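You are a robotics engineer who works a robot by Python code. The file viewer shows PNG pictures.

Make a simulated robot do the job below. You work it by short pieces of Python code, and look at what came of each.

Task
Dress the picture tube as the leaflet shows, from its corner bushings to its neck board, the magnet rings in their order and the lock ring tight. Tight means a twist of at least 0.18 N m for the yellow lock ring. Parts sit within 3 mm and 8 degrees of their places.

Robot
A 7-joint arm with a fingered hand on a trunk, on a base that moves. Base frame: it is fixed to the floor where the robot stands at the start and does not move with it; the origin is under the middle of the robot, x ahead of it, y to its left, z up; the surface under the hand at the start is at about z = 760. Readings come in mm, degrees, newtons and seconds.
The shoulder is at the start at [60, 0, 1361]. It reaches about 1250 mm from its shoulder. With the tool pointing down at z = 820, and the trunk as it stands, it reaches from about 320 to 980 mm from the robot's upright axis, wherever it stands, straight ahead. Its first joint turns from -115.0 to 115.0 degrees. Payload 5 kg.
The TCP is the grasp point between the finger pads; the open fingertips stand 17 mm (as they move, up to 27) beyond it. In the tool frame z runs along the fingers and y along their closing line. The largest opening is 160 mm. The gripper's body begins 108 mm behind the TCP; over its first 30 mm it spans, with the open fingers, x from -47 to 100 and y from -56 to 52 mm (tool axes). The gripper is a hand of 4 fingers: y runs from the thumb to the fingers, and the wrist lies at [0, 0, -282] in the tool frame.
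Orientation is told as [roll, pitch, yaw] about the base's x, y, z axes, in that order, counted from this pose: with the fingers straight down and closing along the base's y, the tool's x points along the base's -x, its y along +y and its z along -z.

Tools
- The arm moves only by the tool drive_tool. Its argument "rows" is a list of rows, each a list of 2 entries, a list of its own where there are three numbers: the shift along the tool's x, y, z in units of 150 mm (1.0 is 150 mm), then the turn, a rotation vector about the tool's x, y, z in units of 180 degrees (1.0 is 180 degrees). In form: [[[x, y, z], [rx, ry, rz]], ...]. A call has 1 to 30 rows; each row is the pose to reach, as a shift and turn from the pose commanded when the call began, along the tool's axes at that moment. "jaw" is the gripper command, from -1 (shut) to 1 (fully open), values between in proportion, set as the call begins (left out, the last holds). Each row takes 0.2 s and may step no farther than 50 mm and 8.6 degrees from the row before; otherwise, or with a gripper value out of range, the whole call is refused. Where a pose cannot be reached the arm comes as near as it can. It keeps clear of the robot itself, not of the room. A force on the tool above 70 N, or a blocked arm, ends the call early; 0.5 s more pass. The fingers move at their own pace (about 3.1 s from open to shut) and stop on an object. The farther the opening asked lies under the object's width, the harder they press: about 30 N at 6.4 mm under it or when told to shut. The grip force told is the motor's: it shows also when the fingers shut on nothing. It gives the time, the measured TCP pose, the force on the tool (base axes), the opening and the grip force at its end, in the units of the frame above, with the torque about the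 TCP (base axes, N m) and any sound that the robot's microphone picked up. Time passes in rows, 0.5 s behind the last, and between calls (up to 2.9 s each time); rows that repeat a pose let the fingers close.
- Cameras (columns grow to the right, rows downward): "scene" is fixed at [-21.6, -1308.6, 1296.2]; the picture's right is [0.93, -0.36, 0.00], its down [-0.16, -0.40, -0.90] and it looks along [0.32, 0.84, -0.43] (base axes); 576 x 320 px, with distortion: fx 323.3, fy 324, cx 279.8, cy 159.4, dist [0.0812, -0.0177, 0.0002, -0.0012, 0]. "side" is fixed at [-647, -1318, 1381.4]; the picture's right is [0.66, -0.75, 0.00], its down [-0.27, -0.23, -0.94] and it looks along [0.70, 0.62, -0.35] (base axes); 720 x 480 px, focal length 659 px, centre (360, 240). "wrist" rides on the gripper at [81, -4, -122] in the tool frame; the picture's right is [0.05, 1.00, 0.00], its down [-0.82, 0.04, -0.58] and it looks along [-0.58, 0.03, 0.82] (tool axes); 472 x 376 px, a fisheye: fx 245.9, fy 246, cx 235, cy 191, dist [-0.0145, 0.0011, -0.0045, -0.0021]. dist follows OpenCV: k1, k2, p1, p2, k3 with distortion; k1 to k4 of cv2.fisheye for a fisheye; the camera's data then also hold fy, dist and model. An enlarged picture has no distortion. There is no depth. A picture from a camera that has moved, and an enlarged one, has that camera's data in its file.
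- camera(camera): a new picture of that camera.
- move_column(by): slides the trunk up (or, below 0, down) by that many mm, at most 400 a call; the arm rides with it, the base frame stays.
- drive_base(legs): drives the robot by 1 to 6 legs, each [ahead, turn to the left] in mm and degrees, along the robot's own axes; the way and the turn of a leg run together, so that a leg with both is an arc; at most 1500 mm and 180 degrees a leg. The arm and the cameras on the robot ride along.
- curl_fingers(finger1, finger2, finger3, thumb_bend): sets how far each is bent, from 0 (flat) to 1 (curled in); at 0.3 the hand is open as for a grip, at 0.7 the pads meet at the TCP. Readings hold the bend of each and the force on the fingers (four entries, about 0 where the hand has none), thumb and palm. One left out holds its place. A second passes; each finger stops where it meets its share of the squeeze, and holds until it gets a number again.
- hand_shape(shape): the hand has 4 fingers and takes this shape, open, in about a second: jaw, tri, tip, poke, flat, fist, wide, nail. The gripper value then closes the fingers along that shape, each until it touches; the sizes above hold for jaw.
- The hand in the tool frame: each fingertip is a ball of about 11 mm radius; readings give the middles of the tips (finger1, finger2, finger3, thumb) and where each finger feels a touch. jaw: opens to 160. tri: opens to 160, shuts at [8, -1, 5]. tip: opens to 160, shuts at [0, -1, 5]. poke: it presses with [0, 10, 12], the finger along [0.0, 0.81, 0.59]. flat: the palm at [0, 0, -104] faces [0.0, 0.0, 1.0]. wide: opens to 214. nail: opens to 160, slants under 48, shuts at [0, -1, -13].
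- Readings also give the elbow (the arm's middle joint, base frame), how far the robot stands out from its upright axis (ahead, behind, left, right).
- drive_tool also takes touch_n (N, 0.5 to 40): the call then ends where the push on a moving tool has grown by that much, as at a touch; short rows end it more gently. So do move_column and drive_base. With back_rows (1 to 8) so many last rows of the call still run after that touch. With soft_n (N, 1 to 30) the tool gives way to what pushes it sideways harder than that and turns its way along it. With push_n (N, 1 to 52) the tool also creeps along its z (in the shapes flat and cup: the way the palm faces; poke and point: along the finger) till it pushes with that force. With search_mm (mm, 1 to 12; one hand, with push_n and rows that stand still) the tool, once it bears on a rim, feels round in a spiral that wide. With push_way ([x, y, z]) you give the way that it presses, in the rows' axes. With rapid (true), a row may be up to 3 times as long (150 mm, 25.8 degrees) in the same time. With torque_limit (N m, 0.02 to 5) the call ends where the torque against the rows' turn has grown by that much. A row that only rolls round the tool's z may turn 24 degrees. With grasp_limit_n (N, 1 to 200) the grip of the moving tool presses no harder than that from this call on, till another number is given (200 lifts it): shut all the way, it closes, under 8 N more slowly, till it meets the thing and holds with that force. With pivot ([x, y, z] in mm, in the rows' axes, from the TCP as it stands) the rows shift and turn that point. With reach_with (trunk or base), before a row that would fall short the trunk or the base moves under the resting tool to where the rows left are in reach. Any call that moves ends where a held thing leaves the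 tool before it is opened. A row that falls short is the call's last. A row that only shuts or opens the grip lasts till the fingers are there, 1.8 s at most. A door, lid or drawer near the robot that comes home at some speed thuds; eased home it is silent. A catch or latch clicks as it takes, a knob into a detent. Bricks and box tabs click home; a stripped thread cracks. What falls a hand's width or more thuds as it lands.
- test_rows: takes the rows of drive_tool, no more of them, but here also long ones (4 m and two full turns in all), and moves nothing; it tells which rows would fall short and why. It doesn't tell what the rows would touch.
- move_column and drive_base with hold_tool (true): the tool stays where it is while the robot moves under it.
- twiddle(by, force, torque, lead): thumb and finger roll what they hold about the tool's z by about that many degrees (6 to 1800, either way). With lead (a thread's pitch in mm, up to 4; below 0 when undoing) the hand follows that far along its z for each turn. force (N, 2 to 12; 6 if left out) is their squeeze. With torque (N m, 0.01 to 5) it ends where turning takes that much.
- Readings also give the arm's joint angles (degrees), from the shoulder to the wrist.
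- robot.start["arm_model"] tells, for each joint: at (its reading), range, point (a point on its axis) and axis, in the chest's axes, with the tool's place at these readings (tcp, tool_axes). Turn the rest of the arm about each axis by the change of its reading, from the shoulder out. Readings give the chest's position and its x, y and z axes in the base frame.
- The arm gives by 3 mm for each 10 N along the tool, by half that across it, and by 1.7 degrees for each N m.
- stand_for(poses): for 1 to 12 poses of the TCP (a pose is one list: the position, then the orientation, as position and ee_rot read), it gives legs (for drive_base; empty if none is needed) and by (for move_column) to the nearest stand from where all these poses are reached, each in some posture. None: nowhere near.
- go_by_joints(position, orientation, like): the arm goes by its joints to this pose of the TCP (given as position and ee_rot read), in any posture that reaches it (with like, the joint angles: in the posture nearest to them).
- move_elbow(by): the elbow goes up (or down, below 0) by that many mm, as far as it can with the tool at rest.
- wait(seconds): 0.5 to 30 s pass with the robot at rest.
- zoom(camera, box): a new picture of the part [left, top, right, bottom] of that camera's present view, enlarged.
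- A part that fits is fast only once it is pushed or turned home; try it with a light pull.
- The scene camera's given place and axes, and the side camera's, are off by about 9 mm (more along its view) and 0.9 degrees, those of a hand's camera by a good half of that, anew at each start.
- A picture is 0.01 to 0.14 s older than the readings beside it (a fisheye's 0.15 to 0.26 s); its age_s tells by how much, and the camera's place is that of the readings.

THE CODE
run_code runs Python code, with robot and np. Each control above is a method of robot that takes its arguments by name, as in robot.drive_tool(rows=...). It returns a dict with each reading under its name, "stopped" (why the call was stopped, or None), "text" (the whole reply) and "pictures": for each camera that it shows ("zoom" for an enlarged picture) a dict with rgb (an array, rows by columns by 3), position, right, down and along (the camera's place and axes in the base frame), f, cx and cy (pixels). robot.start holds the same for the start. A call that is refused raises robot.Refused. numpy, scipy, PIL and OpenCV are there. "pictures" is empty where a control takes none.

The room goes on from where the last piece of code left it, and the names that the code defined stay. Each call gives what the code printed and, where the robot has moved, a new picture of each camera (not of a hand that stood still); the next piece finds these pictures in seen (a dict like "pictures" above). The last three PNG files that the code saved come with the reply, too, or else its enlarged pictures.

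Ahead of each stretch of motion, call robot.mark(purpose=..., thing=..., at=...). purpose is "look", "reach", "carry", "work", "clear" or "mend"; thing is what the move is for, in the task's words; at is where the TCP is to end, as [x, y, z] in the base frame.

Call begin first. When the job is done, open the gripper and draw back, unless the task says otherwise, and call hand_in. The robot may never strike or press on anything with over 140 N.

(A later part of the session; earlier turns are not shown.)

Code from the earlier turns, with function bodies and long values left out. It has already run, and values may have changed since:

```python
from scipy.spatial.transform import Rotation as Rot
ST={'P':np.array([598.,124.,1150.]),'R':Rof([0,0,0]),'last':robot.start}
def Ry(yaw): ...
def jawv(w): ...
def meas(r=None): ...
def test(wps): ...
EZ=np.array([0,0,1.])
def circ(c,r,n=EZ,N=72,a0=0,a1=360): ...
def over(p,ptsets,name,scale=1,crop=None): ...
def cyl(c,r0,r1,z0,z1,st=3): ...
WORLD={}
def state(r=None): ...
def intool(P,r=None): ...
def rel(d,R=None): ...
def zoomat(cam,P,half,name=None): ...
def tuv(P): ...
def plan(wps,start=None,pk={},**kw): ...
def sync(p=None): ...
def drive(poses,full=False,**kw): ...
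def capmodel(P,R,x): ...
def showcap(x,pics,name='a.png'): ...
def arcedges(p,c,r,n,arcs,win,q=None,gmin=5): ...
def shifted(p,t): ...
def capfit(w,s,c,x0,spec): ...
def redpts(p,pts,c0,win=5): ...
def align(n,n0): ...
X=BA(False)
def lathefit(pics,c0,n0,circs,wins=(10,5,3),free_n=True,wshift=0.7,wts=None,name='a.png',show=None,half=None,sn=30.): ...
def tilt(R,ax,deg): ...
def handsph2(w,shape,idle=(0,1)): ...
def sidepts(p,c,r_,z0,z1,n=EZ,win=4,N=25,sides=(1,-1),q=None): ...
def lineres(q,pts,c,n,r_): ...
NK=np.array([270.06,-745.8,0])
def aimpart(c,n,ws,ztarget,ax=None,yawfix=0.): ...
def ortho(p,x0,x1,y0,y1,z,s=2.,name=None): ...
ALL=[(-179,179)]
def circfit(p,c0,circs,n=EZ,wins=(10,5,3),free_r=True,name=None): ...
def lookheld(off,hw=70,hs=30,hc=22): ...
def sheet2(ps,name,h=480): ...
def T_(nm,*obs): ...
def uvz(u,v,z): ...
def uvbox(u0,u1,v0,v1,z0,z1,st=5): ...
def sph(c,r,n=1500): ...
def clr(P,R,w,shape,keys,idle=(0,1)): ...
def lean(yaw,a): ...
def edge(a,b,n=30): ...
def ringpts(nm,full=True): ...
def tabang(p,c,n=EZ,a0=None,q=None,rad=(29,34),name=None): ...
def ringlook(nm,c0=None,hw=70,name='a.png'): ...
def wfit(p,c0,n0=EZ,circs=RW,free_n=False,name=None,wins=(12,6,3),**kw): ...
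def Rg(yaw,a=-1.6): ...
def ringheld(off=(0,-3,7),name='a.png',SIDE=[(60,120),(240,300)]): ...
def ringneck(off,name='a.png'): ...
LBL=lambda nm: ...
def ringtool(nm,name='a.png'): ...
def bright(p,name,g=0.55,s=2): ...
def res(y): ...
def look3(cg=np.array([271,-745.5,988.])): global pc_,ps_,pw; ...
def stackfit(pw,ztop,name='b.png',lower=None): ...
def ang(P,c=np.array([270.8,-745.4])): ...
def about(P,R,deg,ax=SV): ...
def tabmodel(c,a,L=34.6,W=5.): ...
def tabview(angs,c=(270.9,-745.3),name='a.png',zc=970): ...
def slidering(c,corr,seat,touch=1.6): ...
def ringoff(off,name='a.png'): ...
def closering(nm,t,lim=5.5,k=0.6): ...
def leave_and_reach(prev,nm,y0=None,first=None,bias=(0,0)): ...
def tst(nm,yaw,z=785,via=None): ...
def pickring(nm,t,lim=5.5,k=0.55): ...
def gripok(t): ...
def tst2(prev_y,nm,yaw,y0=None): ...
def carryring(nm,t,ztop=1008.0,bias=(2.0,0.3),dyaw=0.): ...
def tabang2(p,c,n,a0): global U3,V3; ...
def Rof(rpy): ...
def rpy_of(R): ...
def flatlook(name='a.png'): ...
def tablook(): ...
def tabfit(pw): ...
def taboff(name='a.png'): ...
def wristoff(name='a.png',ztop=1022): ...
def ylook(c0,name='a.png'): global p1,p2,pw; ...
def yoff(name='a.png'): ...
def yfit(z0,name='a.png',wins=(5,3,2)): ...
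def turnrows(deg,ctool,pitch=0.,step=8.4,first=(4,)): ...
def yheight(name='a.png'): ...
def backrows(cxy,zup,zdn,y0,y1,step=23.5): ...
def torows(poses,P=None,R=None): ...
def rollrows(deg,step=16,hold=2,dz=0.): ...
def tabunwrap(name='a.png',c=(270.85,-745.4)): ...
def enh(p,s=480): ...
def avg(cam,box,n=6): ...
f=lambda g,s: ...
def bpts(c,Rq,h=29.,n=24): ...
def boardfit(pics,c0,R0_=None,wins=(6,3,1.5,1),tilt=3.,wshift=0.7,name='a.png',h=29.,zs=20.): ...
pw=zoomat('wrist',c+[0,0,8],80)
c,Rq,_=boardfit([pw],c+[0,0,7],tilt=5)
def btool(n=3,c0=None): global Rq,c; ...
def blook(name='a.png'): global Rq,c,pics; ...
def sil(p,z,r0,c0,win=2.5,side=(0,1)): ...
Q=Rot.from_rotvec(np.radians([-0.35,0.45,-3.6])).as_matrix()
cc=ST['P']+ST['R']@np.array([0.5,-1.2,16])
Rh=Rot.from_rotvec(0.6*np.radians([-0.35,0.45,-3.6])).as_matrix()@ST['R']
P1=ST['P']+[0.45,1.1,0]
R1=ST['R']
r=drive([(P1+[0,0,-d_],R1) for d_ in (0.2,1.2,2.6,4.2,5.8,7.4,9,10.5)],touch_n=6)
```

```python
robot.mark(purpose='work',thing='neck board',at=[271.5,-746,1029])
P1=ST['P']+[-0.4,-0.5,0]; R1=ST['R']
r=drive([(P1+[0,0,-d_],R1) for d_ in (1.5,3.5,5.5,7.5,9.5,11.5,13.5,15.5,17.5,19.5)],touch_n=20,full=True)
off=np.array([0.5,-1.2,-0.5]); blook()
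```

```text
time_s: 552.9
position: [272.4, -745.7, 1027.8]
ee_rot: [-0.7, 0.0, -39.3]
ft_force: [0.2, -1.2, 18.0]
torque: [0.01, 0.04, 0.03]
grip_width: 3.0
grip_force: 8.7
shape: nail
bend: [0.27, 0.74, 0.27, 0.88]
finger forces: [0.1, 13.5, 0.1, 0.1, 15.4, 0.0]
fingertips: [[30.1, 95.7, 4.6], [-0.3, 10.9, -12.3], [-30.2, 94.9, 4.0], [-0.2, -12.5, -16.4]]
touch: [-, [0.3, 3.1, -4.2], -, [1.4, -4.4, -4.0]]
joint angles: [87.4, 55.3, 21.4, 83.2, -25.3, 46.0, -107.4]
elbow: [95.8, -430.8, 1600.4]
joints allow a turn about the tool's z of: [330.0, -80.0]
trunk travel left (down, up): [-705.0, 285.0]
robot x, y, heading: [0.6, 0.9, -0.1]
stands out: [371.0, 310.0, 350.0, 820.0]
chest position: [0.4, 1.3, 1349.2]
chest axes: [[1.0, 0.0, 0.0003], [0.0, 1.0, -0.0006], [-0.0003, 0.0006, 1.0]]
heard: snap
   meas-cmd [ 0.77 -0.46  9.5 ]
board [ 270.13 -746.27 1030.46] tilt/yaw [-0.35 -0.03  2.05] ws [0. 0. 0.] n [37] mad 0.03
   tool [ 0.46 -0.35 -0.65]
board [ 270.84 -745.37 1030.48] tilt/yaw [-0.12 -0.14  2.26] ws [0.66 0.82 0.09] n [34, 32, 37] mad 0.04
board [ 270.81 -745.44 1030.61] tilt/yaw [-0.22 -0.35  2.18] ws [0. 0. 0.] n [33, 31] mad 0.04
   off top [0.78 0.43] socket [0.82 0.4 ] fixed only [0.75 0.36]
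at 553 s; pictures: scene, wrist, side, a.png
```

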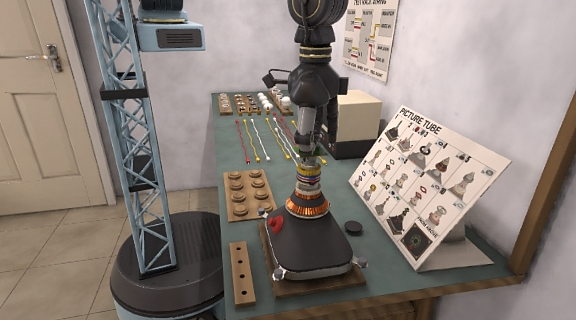

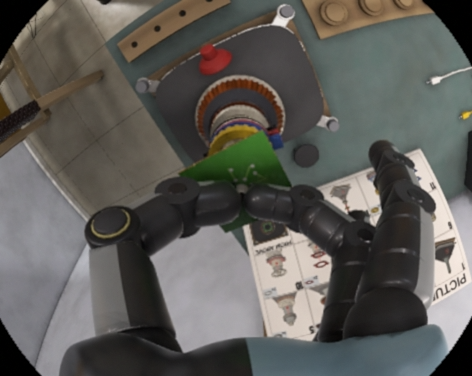

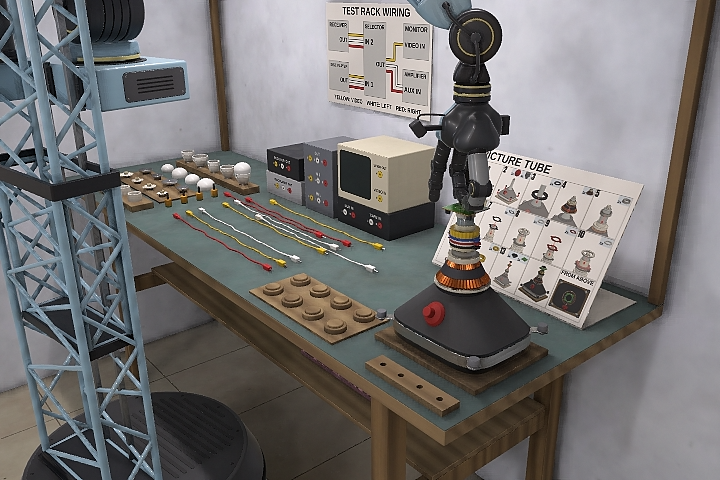

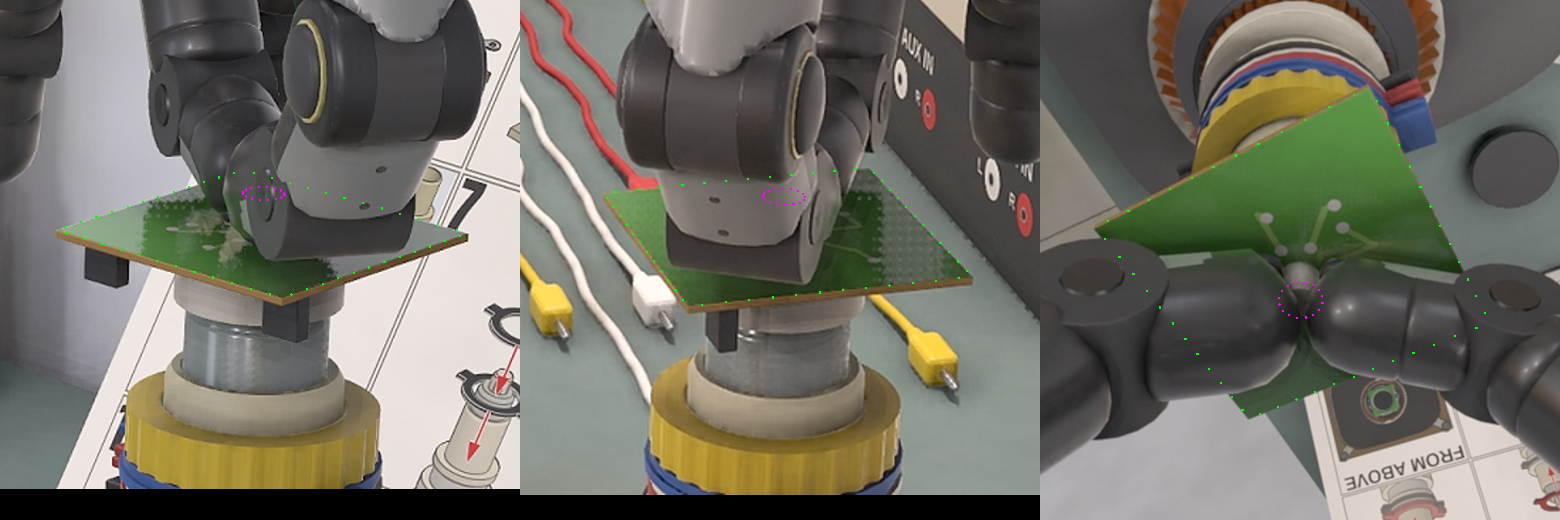

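```python
BC=c.copy(); BR=Rq.copy()
WORLD['nboard']=np.vstack([np.array([BC+BR@np.array([a,b,z]) for a in np.linspace(-29,29,16) for b in np.linspace(-29,29,16) for z in (0,-10)]),cyl(BC,4.2,4.2,1030,1039)])
K=np.array(X['blackcap']); print(K,tuv(K))
pk2=zoomat('scene',K,12); sync(); pkw=zoomat('wrist',K,22)
cf,rr=circfit(pk2,K,[(23,0,ALL)],wins=(8,4,2)); print(cf,rr)
cw,rr=circfit(pkw,K,[(23,0,ALL)],wins=(12,6,3)); print(cw,rr)
f=lambda p:dict(p,rgb=(255*(p['rgb']/255.)**0.55).astype(np.uint8))
sheet2([{'rgb':np.array(over(f(pk2),[circ(cf,23),circ(cf-EZ*3,23),circ(np.r_[cf[:2],760.5],10)],None,2))},{'rgb':np.array(over(f(pkw),[circ(cw,23),circ(cw-EZ*3,23)],None,1.5))}],'a.png',600)
for yaw in range(-240,20,15):
    print(yaw,clr(np.r_[K[:2],760],Ry(yaw),48,'nail',['funnel','plate','leaflet','lug++','lug+-','yoke','nboard']))
```

```text
[ 429.07 -711.14  774.89] [150.53  59.75 774.89]
[ 428.33 -712.53  774.89] [np.float64(23.01)]
[ 427.45 -711.09  774.89] [np.float64(23.17)]
-240 {'funnel': -13.3, 'plate': -10.1, 'leaflet': 27.7, 'lug++': 41.7, 'lug+-': 57.6, 'yoke': 53.8, 'nboard': 78.2}
-225 {'funnel': -13.9, 'plate': -9.6, 'leaflet': 38.0, 'lug++': 54.0, 'lug+-': 44.9, 'yoke': 49.7, 'nboard': 78.2}
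-210 {'funnel': -10.9, 'plate': -9.8, 'leaflet': 40.6, 'lug++': 52.6, 'lug+-': 51.6, 'yoke': 49.5, 'nboard': 78.2}
-195 {'funnel': 9.1, 'plate': -2.4, 'leaflet': 37.6, 'lug++': 39.0, 'lug+-': 44.5, 'yoke': 52.2, 'nboard': 78.2}
-180 {'funnel': 28.5, 'plate': 19.9, 'leaflet': 22.0, 'lug++': 20.5, 'lug+-': 54.9, 'yoke': 46.3, 'nboard': 78.2}
-165 {'funnel': 35.7, 'plate': 10.8, 'leaflet': -3.1, 'lug++': 1.9, 'lug+-': 73.2, 'yoke': 44.8, 'nboard': 78.2}
-150 {'funnel': 16.1, 'plate': -0.2, 'leaflet': -9.4, 'lug++': -12.4, 'lug+-': 97.0, 'yoke': 48.0, 'nboard': 78.2}
-135 {'funnel': -2.9, 'plate': -4.8, 'leaflet': -11.8, 'lug++': -13.9, 'lug+-': 116.1, 'yoke': 50.6, 'nboard': 78.2}
-120 {'funnel': -13.2, 'plate': -6.8, 'leaflet': -9.6, 'lug++': 0.3, 'lug+-': 133.0, 'yoke': 47.7, 'nboard': 78.2}
-105 {'funnel': -10.8, 'plate': -6.9, 'leaflet': -10.3, 'lug++': 18.7, 'lug+-': 133.8, 'yoke': 48.9, 'nboard': 78.2}
-90 {'funnel': -10.9, 'plate': -6.8, 'leaflet': -10.3, 'lug++': 37.4, 'lug+-': 127.4, 'yoke': 54.1, 'nboard': 78.2}
-75 {'funnel': -12.8, 'plate': -6.5, 'leaflet': -9.7, 'lug++': 49.3, 'lug+-': 112.0, 'yoke': 57.7, 'nboard': 78.2}
-60 {'funnel': -9.6, 'plate': -4.3, 'leaflet': -9.9, 'lug++': 46.0, 'lug+-': 96.1, 'yoke': 51.8, 'nboard': 78.2}
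-45 {'funnel': 3.7, 'plate': 2.1, 'leaflet': -9.3, 'lug++': 42.9, 'lug+-': 85.4, 'yoke': 48.0, 'nboard': 78.2}
-30 {'funnel': 20.4, 'plate': 14.2, 'leaflet': 7.9, 'lug++': 28.8, 'lug+-': 81.5, 'yoke': 41.9, 'nboard': 78.2}
-15 {'funnel': 12.6, 'plate': 23.5, 'leaflet': 35.9, 'lug++': 10.7, 'lug+-': 84.1, 'yoke': 22.8, 'nboard': 78.2}
0 {'funnel': 6.9, 'plate': 5.2, 'leaflet': 57.7, 'lug++': -7.6, 'lug+-': 93.4, 'yoke': 10.3, 'nboard': 78.2}
15 {'funnel': 5.4, 'plate': -7.3, 'leaflet': 44.5, 'lug++': -13.2, 'lug+-': 108.6, 'yoke': 8.6, 'nboard': 78.2}
at 553 s; pictures: a.png
```

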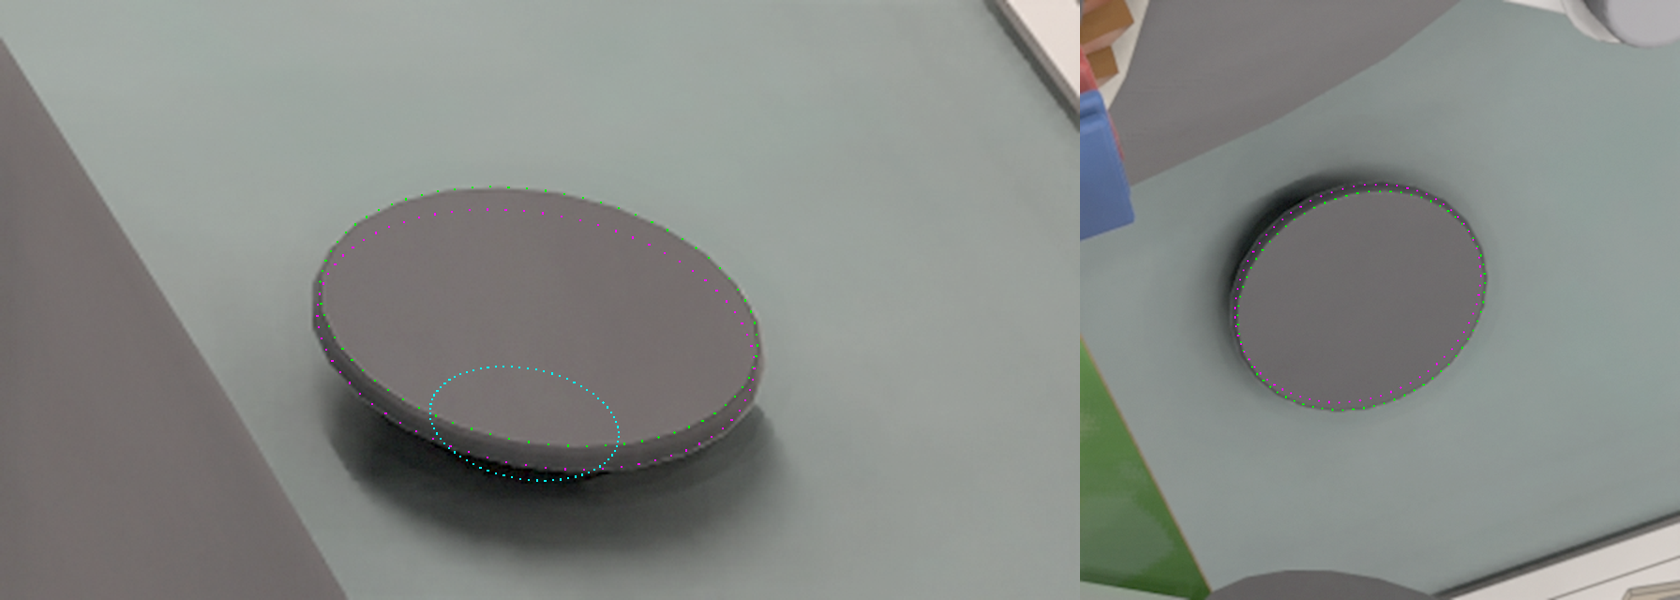

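```python
K=np.array([428.2,-711.8,774.9])
yk=-23; Rk=Rg(yk,-1.8); Pk=np.r_[K[:2],0]-Rk@np.array([0,-1.0,-13])*[1,1,0]+[1.5,-1.5,0]; Pk[2]=797
P1=ST['P']+[0,0,10.5]; R1=ST['R']
wps=[(P1+[0,0,26],R1),(np.r_[Pk[:2]+[-12,-3],1052],Ry(-26)),(Pk+[0,0,190],Rk),(Pk,Rk)]
ps=plan(wps,start=(P1,R1),pk=dict(v=46,acc=9,vend=3,rnd=26),w=52,skip=('table',),lim=30)
print([(p.round().tolist()) for p,_ in ps[:9]]); t=test([(P1,R1)]+ps); print(t)
print(clr(np.r_[Pk[:2]-[1.5,-1.5],761],Rk,48,'nail',['funnel','plate','leaflet','lug++','yoke']))
```

```text
14 rows {'neck': (25.9, 0, [0.0, 37.0, -12.0]), 'blackcap': (25.3, 37, [0.0, -39.0, -14.0]), 'nboard': (8.7, 0, [0.0, 37.0, -12.0])}
[[272.0, -745.0, 1038.0], [277.0, -744.0, 1053.0], [303.0, -739.0, 1054.0], [338.0, -732.0, 1054.0], [382.0, -723.0, 1053.0], [420.0, -715.0, 1036.0], [429.0, -712.0, 992.0], [430.0, -712.0, 946.0], [430.0, -712.0, 901.0]]
every row is in reach
fingertips at the last pose, as now bent (base frame): [[441.0, -613.0, 796.0], [435.0, -702.0, 810.0], [496.0, -636.0, 797.0], [426.0, -724.0, 813.0]]
{'funnel': 16.9, 'plate': 20.1, 'leaflet': 22.7, 'lug++': 20.5, 'yoke': 28.9}
at 553 s; pictures: scene, wrist, side
```

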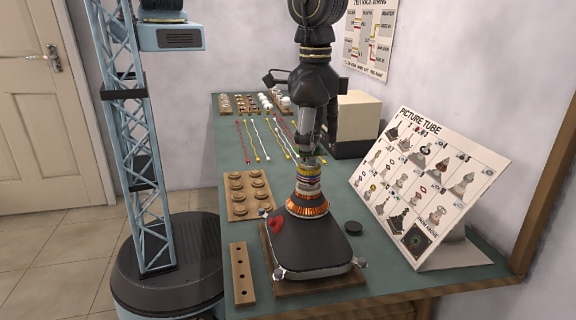

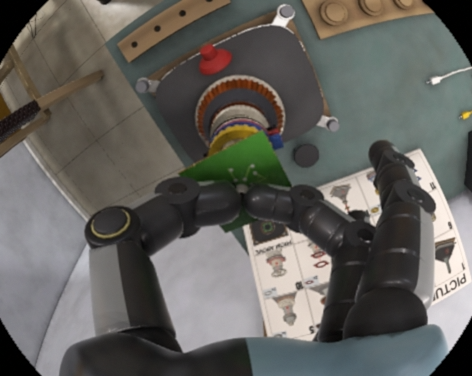

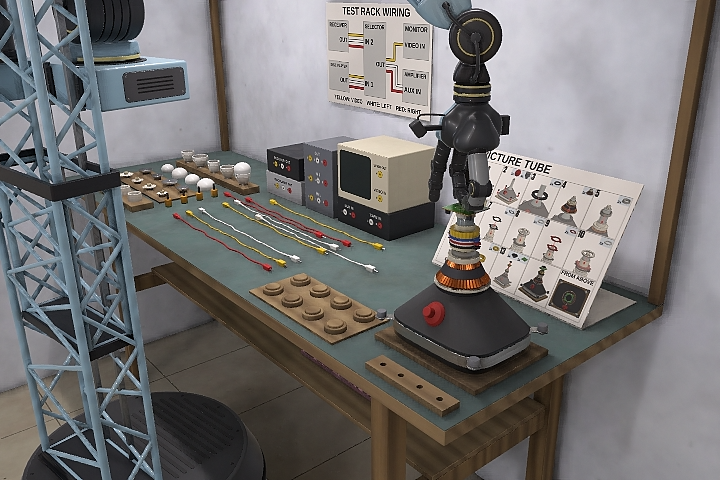

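```python
robot.mark(purpose='clear',thing='neck board',at=[272,-745,1053])
r=drive([(P1+[0,0,-3],R1),(P1,R1)])
robot.mark(purpose='reach',thing='black cap',at=[Pk[0],Pk[1],761])
r=drive(ps,jaw=jawv(52)); state(); print(r['joint angles'])
def klook(c0,name='a.png'):
    global pw
    sync(); pw=zoomat('wrist',c0,75); Pm,Rm=meas(); ax=np.degrees(np.arctan2(Rm[1,0],Rm[0,0]))
    cw,rr=circfit(pw,c0,[(23.0,0,[(ax-60,ax+60)]),(23.2,0,[(ax+115,ax+245)])],wins=(14,8,4,2),free_r=False); print('cap',cw,rr,'tool',intool(cw),'tcp',Pm)
    q=dict(pw,rgb=(255*(pw['rgb']/255.)**0.55).astype(np.uint8)); p2=zoomat('scene',c0,16)
    sheet2([{'rgb':np.array(over(q,[circ(cw,23),circ(cw-EZ*3,23.6)],None,1.4))},{'rgb':(255*(p2['rgb']/255.)**0.55).astype(np.uint8)}],name,600); return cw
cw=klook(K)
pb=[zoomat('side',BC,30),zoomat('scene',BC,24)]; boardfit(pb,BC,BR,name='b.png');
```

```text
t 553.6 pos [273.1, -744.2, 1029.0] rot [-0.6, 0.2, -39.4] F [2.1, -1.8, 1.1] T [0.01, -0.02, -0.03] w 0.9 g 9.1 | stopped: None
   meas-cmd [1.47 1.04 0.2 ]
t 556.7 pos [429.8, -710.2, 798.5] rot [1.6, -0.1, -23.1] F [-1.0, -0.1, -0.2] T [0.0, 0.0, 0.01] w 51.7 g 0.0 | stopped: None
   meas-cmd [-0.45  1.8   1.5 ]
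bend [0.01, 0.6, 0.01, 0.43] ff [0.0, 0.2, 0.1, 0.0, 0.0, 0.0] tips [[30.0, 125.0, -14.8], [0.0, 36.2, -7.8], [-29.9, 124.9, -14.8], [0.3, -38.4, -10.6]] cmd [ 430.25 -712.    797.  ] [  1.8  -0.  -23. ]
[74.6, 78.8, 21.3, 66.5, -30.7, 41.1, -112.6]
cap [ 427.48 -711.13  774.9 ] [np.float64(23.0), np.float64(23.2)] tool [ 2.52 -2.27 25.19] tcp [ 430.3  -710.76  800.16]
board [ 270.72 -745.42 1030.45] tilt/yaw [-0.05 -0.1   2.26] ws [0. 0. 0.] n [82, 95] mad 0.04
at 557 s; pictures: scene, wrist, side, a.png, b.png
```

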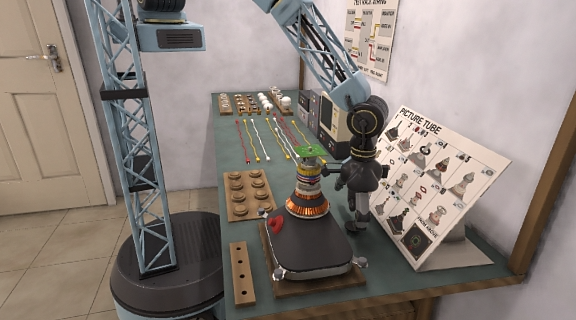

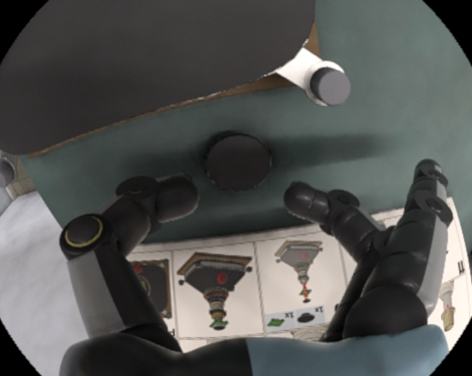

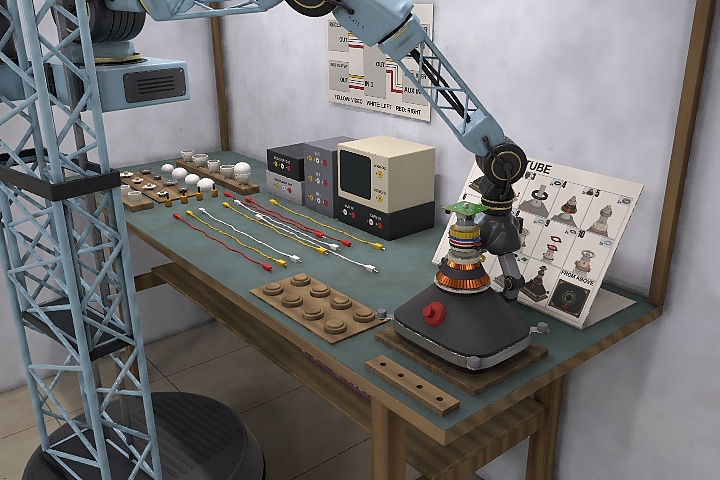

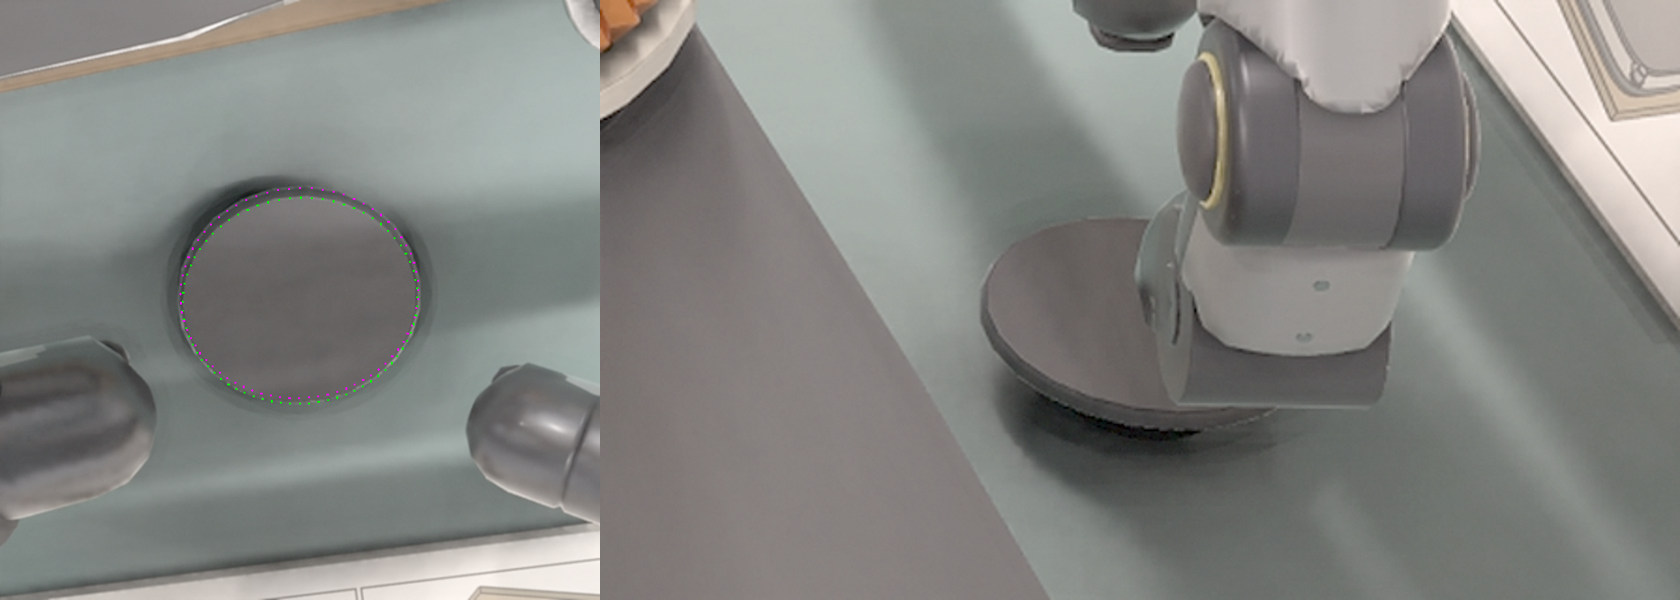

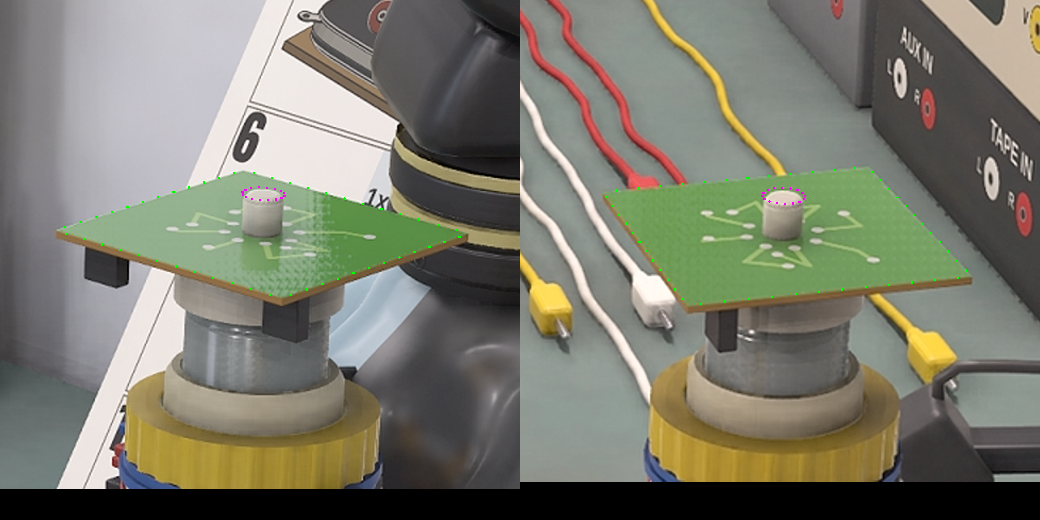

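```python
Pm,Rm=meas(); d=Rm@(np.array([2.52,-2.27,25.2])-np.array([0.8,-0.6,-10])); print(d)
P1=ST['P']+np.r_[d[:2]*0.75,0]; R1=ST['R']
r=drive([(P1+[0,0,-d_],R1) for d_ in (8,17,23,25)]); state()
cw=klook(cw)
```

```text
[ -1.69   0.16 -35.24]
t 557.9 pos [430.7, -711.3, 772.4] rot [1.6, -0.1, -23.1] F [-0.7, -0.4, 0.6] T [0.03, -0.01, -0.01] w 51.7 g 0.0 | stopped: None
   meas-cmd [1.71 0.59 0.4 ]
bend [0.01, 0.6, 0.01, 0.43] ff [0.1, 0.1, 0.0, 0.0, 0.0, 0.0] tips [[30.0, 125.0, -14.8], [0.0, 36.2, -7.8], [-29.9, 124.9, -14.8], [0.3, -38.4, -10.6]] cmd [ 428.99 -711.89  772.  ] [  1.8  -0.  -23. ]
cap [ 426.75 -711.65  774.9 ] [np.float64(23.0), np.float64(23.2)] tool [ 1.93 -1.36 -2.65] tcp [ 429.1  -711.09  772.3 ]
at 558 s; pictures: scene, wrist, side, a.png
```

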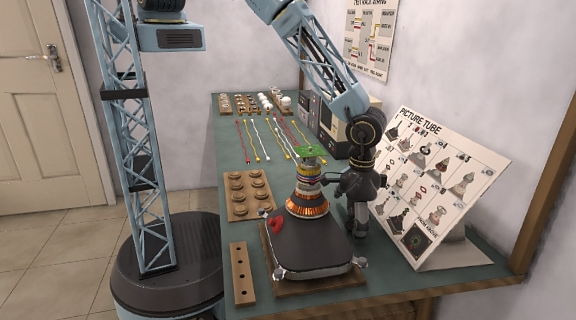

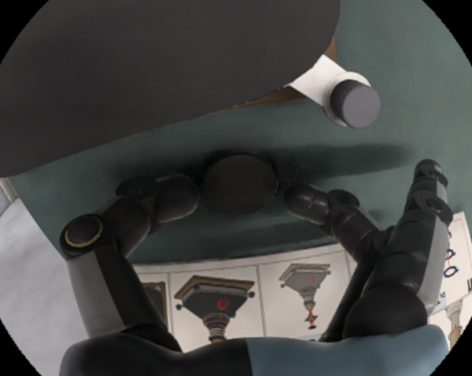

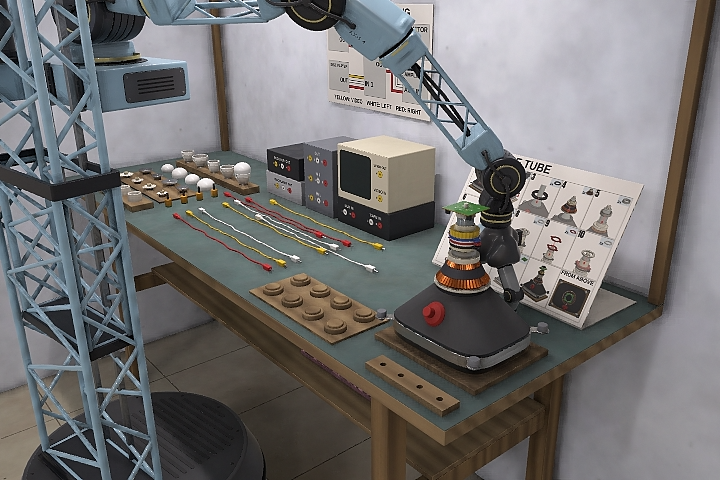

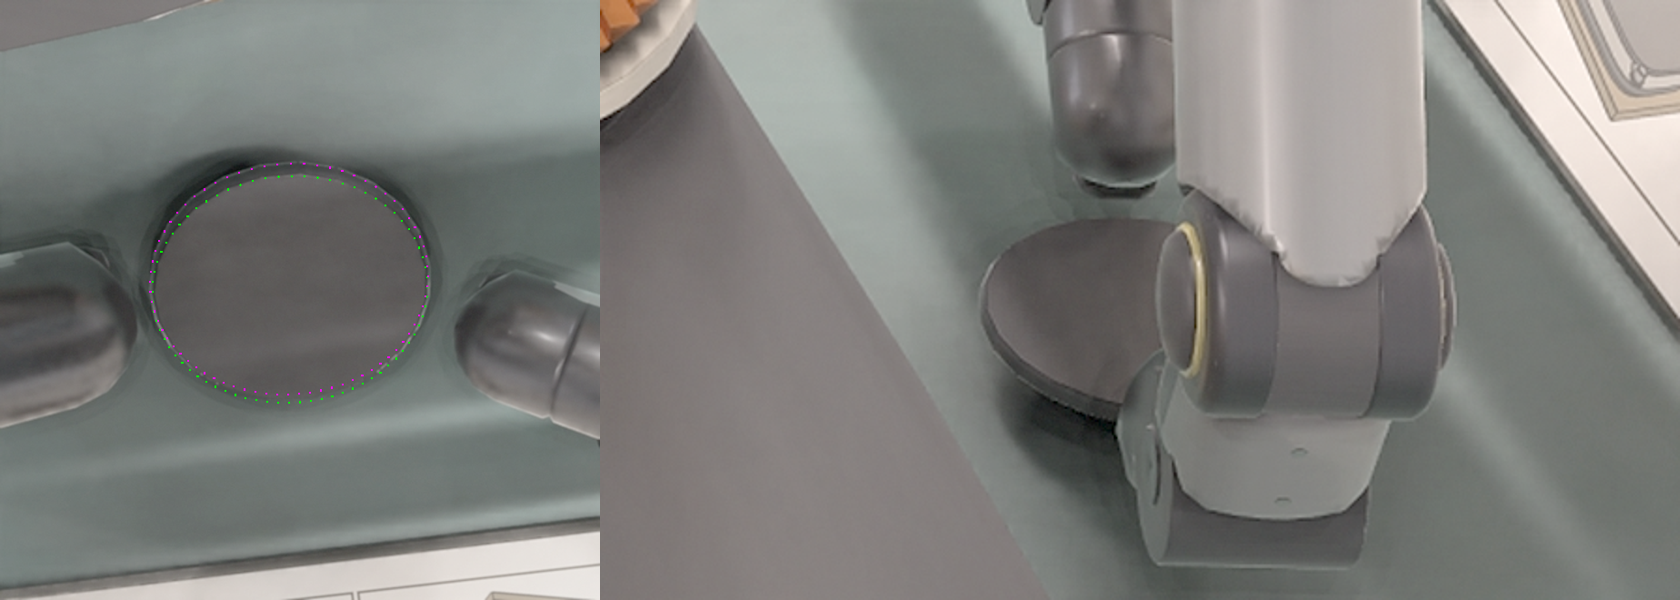

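```python
P1=ST['P']+ST['R']@np.array([1.1,-0.6,0])*[1,1,0]; R1=ST['R']
r=drive([(P1+[0,0,-d_],R1) for d_ in (1.5,4,6,7.5,9,10.5,12)],touch_n=2.5); state(); print(r.get('touch'))
cw=klook(cw)
```

```text
t 559.8 pos [427.7, -711.3, 764.7] rot [1.7, 0.0, -23.1] F [-0.2, -0.5, 0.1] T [-0.05, 0.07, 0.0] w 51.7 g 0.0 | stopped: stopped in row 7: the force on the tool changed by as much as was asked; the commanded pose now lies on the row's line, as far along as the tool got
   meas-cmd [-0.04  0.71  0.  ]
bend [0.01, 0.6, 0.01, 0.43] ff [0.1, 0.1, 0.0, 0.0, 1.1, 0.1] tips [[30.0, 125.0, -14.8], [0.0, 36.2, -7.8], [-29.9, 124.9, -14.8], [0.3, -38.4, -10.6]] cmd [ 427.74 -712.01  764.7 ] [  1.8  -0.  -23. ]
[None, None, None, [2.3, -31.8, 1.9]]
cap [ 428.45 -711.47  774.9 ] [np.float64(23.0), np.float64(23.2)] tool [ -1.62   0.41 -10.35] tcp [ 426.94 -710.92  764.54]
at 560 s; pictures: scene, wrist, side, a.png
```

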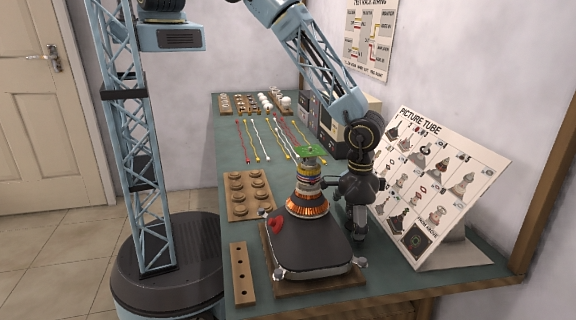

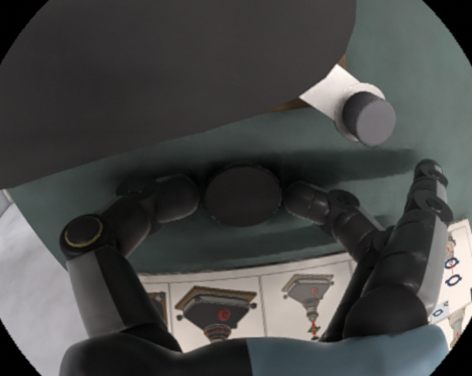

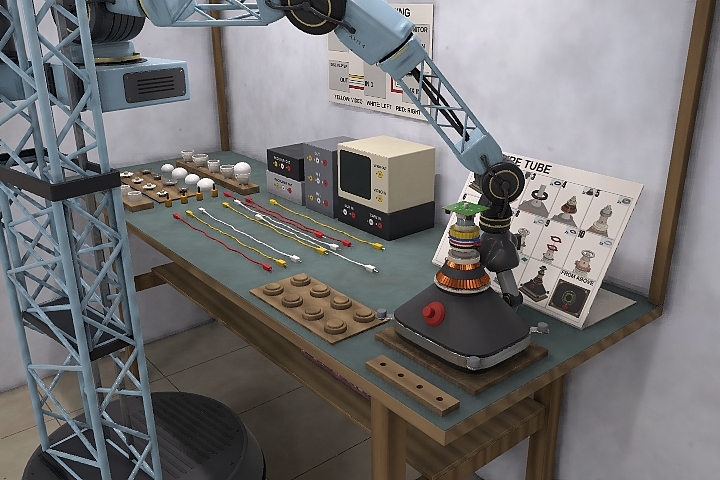

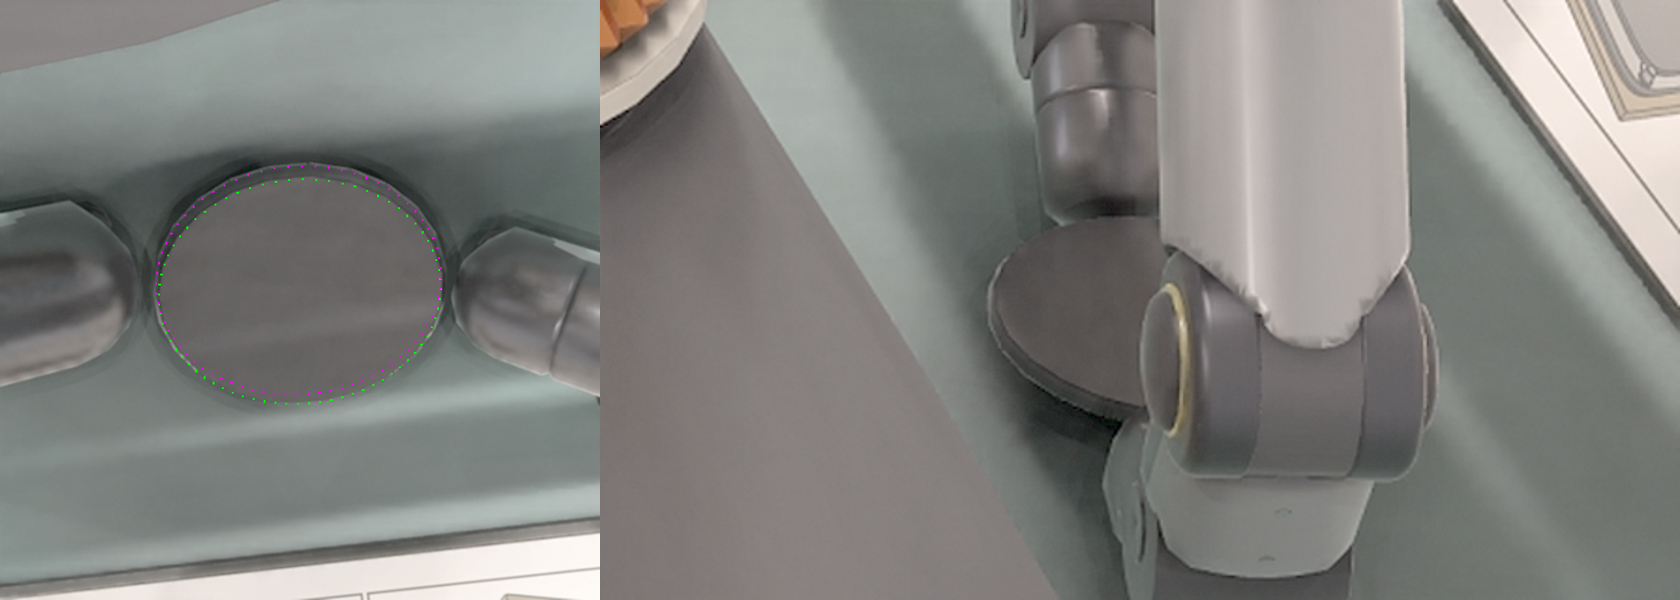

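```python
P1=ST['P']+ST['R']@np.array([-1.2,0.5,0])*[1,1,0]; R1=ST['R']
r=drive([(P1+[0,0,-d_],R1) for d_ in (1.5,3.3,3.8)],jaw=jawv(48.6)); state(); print(r.get('touch'))
cw=klook(cw)
```

```text
t 560.9 pos [431.4, -710.9, 761.2] rot [2.1, -0.2, -23.0] F [0.1, 2.2, 3.3] T [0.28, -0.12, -0.01] w 40.4 g 2.6 | stopped: None
   meas-cmd [2.36 1.12 0.3 ]
bend [0.14, 0.63, 0.14, 0.5] ff [1.5, 3.8, 1.6, 0.1, 3.8, 0.1] tips [[30.1, 110.6, -4.2], [-0.2, 31.6, -10.8], [-30.8, 110.8, -4.9], [0.0, -34.0, -14.1]] cmd [ 429.04 -712.02  760.9 ] [  1.8  -0.  -23. ]
[[29.7, 109.9, 4.7], [0.1, 23.4, -11.3], [-30.8, 110.1, 4.9], [0.8, -22.4, -12.9]]
cap [ 427.76 -711.5   774.9 ] [np.float64(23.0), np.float64(23.2)] tool [  1.85  -0.2  -11.95] tcp [ 429.74 -711.67  762.97]
at 561 s; pictures: scene, wrist, side, a.png
```

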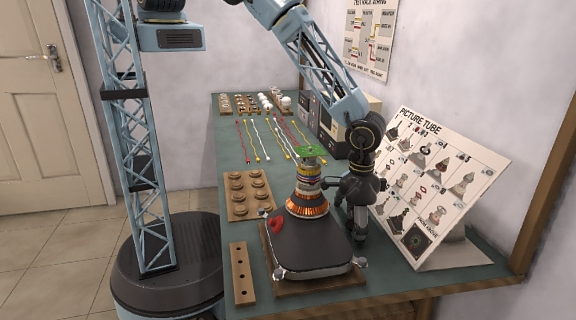

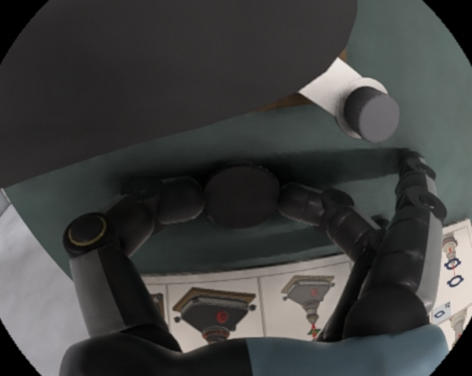

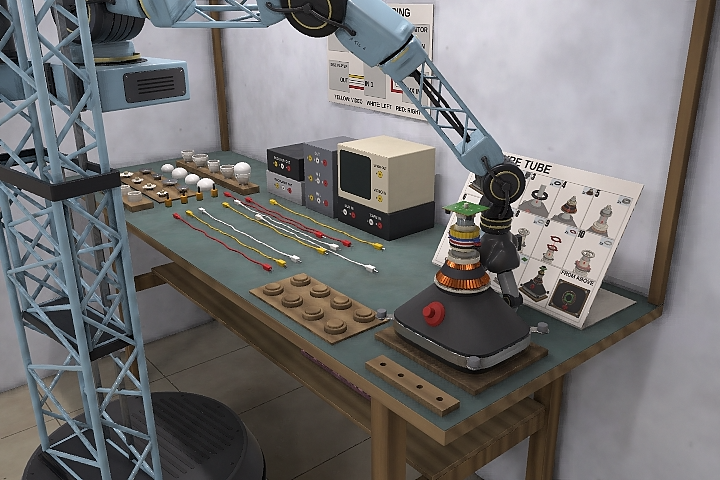

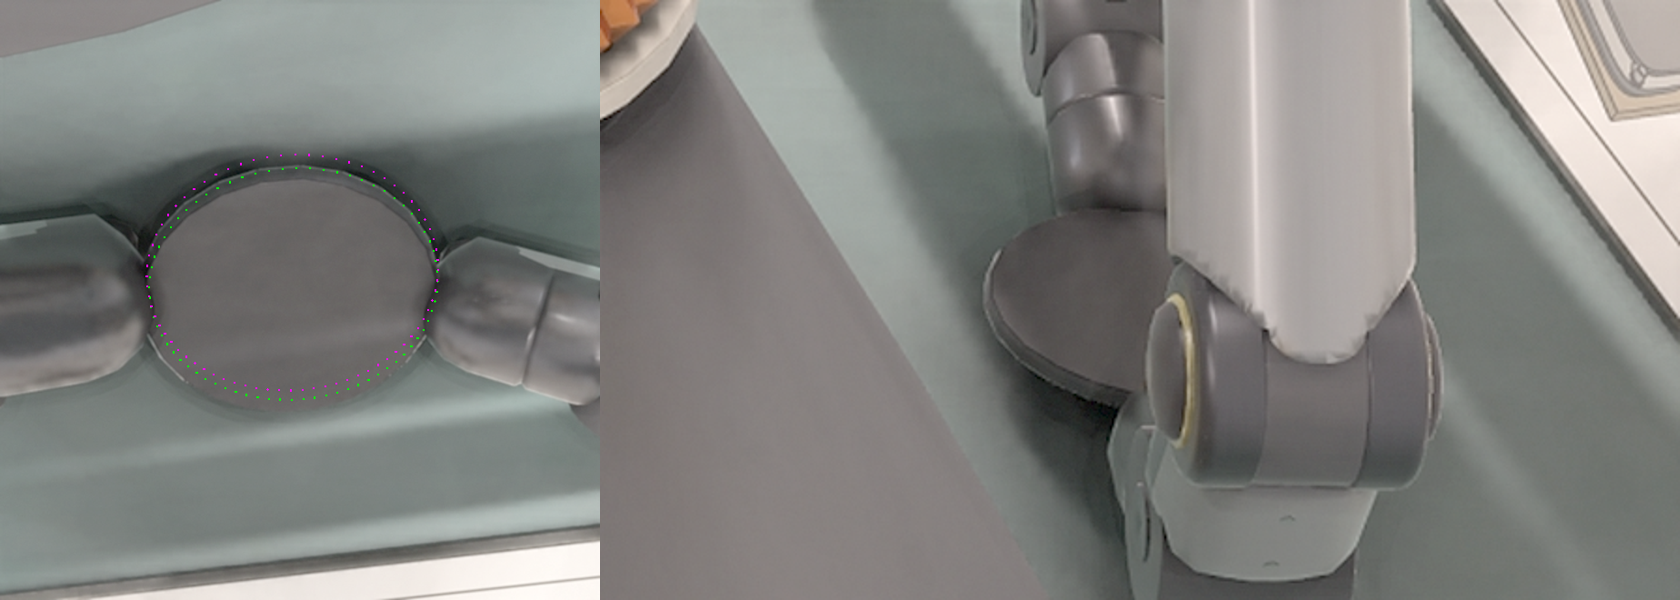

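```python
def kfit(off_,name='a.png'):
    global pw
    sync(); Pm,Rm=meas(); cg=Pm+Rm@np.array(off_,float); pw=zoomat('wrist',cg,62); ax=np.degrees(np.arctan2(Rm[1,0],Rm[0,0]))
    q=dict(pw,rgb=(255*(pw['rgb']/255.)**0.55).astype(np.uint8))
    c,n=wfit(q,cg,EZ,[(0,23.0,0,[(ax-55,ax+55)]),(0,23.7,-3,[(ax-45,ax+45)]),(0,23.1,0,[(ax+120,ax+240)])],free_n=True,wins=(6,4,2),sn=6)
    print('cap',c,n.round(3),'tool',intool(c),Rm.T@n)
    over(q,[circ(c,23,n),circ(c-3*n,23.7,n)],name,1.5); return c,n
c,n=kfit([-0.2,0,-13.5],'b.png')
robot.mark(purpose='carry',thing='black cap',at=[271,-746,1032])
r=drive([rel([0,0,z]) for z in (0,0,4,11,18,20)],jaw=-1,grasp_limit_n=6); state(); print(r.get('touch'))
c,n=kfit([-0.2,0,-13.5])
```

```text
cap [ 429.91 -712.69  775.81] [-0.02  0.06  1.  ] tool [ -0.6   -0.42 -12.87] [ 0.04  0.08 -1.  ]
t 562.4 pos [428.9, -713.7, 781.4] rot [1.8, -0.2, -23.1] F [0.1, 0.1, -0.2] T [0.0, 0.01, 0.02] w 41.1 g 5.9 | stopped: None
   meas-cmd [-0.14 -1.68  0.5 ]
bend [0.23, 0.64, 0.24, 0.5] ff [0.1, 6.0, 0.0, 0.0, 6.1, 0.0] tips [[30.2, 98.9, 2.3], [-0.6, 32.5, -11.3], [-30.1, 98.0, 4.0], [0.0, -34.0, -14.1]] cmd [ 429.04 -712.02  780.9 ] [  1.8  -0.  -23. ]
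[None, [0.0, 24.9, -12.1], None, [0.8, -23.7, -12.7]]
cap [ 427.52 -712.74  794.98] [0.01 0.02 1.  ] tool [  0.47  -0.02 -14.04] [-0.01  0.06 -1.  ]
at 562 s; pictures: scene, wrist, side, b.png, a.png
```

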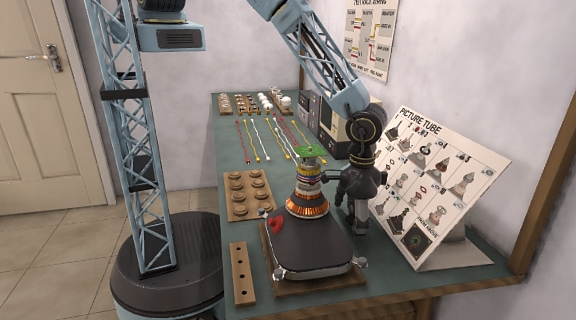

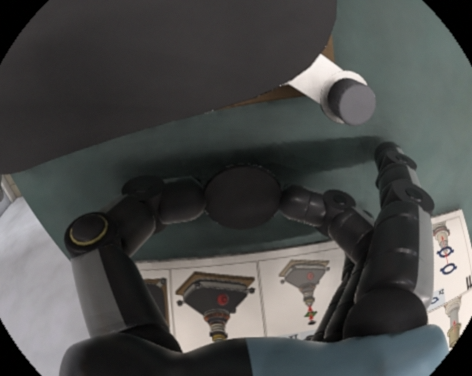

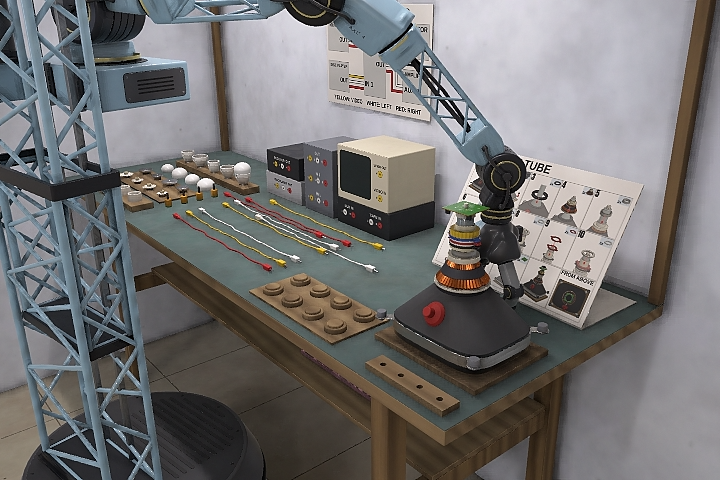

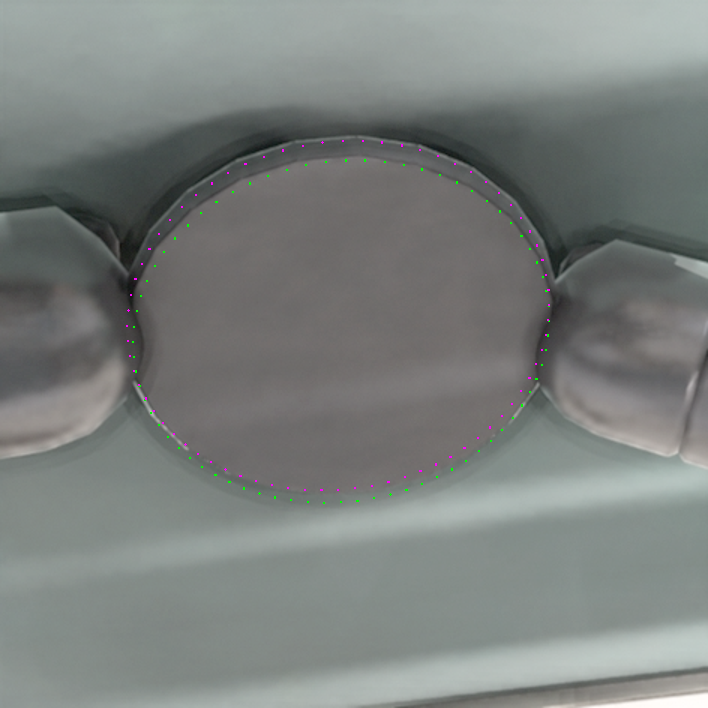

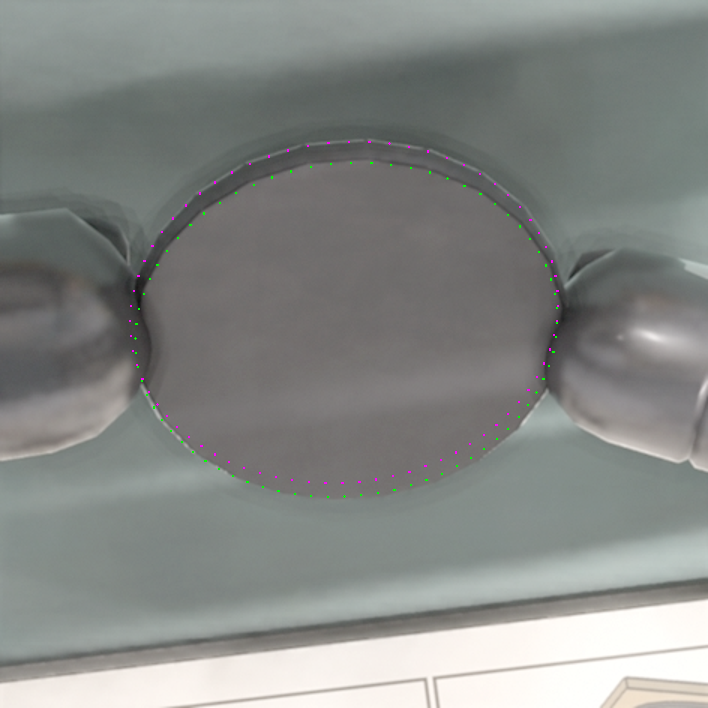

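```python
WORLD.pop('blackcap',None)
off=np.array([0.1,0.0,-13.6]); BS=np.array([270.72,-745.42])
Rn=Rg(-118,-2.8); Pn=np.r_[BS+[1.2,-1.4],0]-Rn@off; Pn[2]=1047
P0_=ST['P'].copy()
wps=[(P0_+[0,0,100],Rg(-26,-2)),(np.r_[P0_[:2]+[-18,-4],1030],Rg(-66,-2.4)),(np.r_[P0_[:2]+[-50,-10],1066],Rg(-82,-2.6)),(Pn+[8,2,17],Rg(-115,-2.8)),(Pn,Rn)]
ps=plan(wps,pk=dict(v=46,w=8.4,acc=16,vend=4,rnd=24),w=42,skip=('table',),lim=30,idle=(1,)); print([(p.round().tolist()) for p,_ in ps[-8:]])
t=test(ps); print(t)
```

```text
16 rows {'neck': (26.9, 52, [0.0, -34.0, -14.0]), 'nboard': (16.8, 52, [0.0, -34.0, -14.0])}
[[393.0, -719.0, 1050.0], [375.0, -723.0, 1064.0], [352.0, -728.0, 1065.0], [327.0, -734.0, 1065.0], [303.0, -740.0, 1064.0], [283.0, -745.0, 1063.0], [274.0, -747.0, 1051.0], [272.0, -747.0, 1047.0]]
every row is in reach
fingertips at the last pose, as now bent (base frame): [[375.0, -767.0, 1049.0], [301.0, -761.0, 1061.0], [346.0, -819.0, 1048.0], [243.0, -730.0, 1059.0]]
at 562 s; pictures: scene, wrist, side
```

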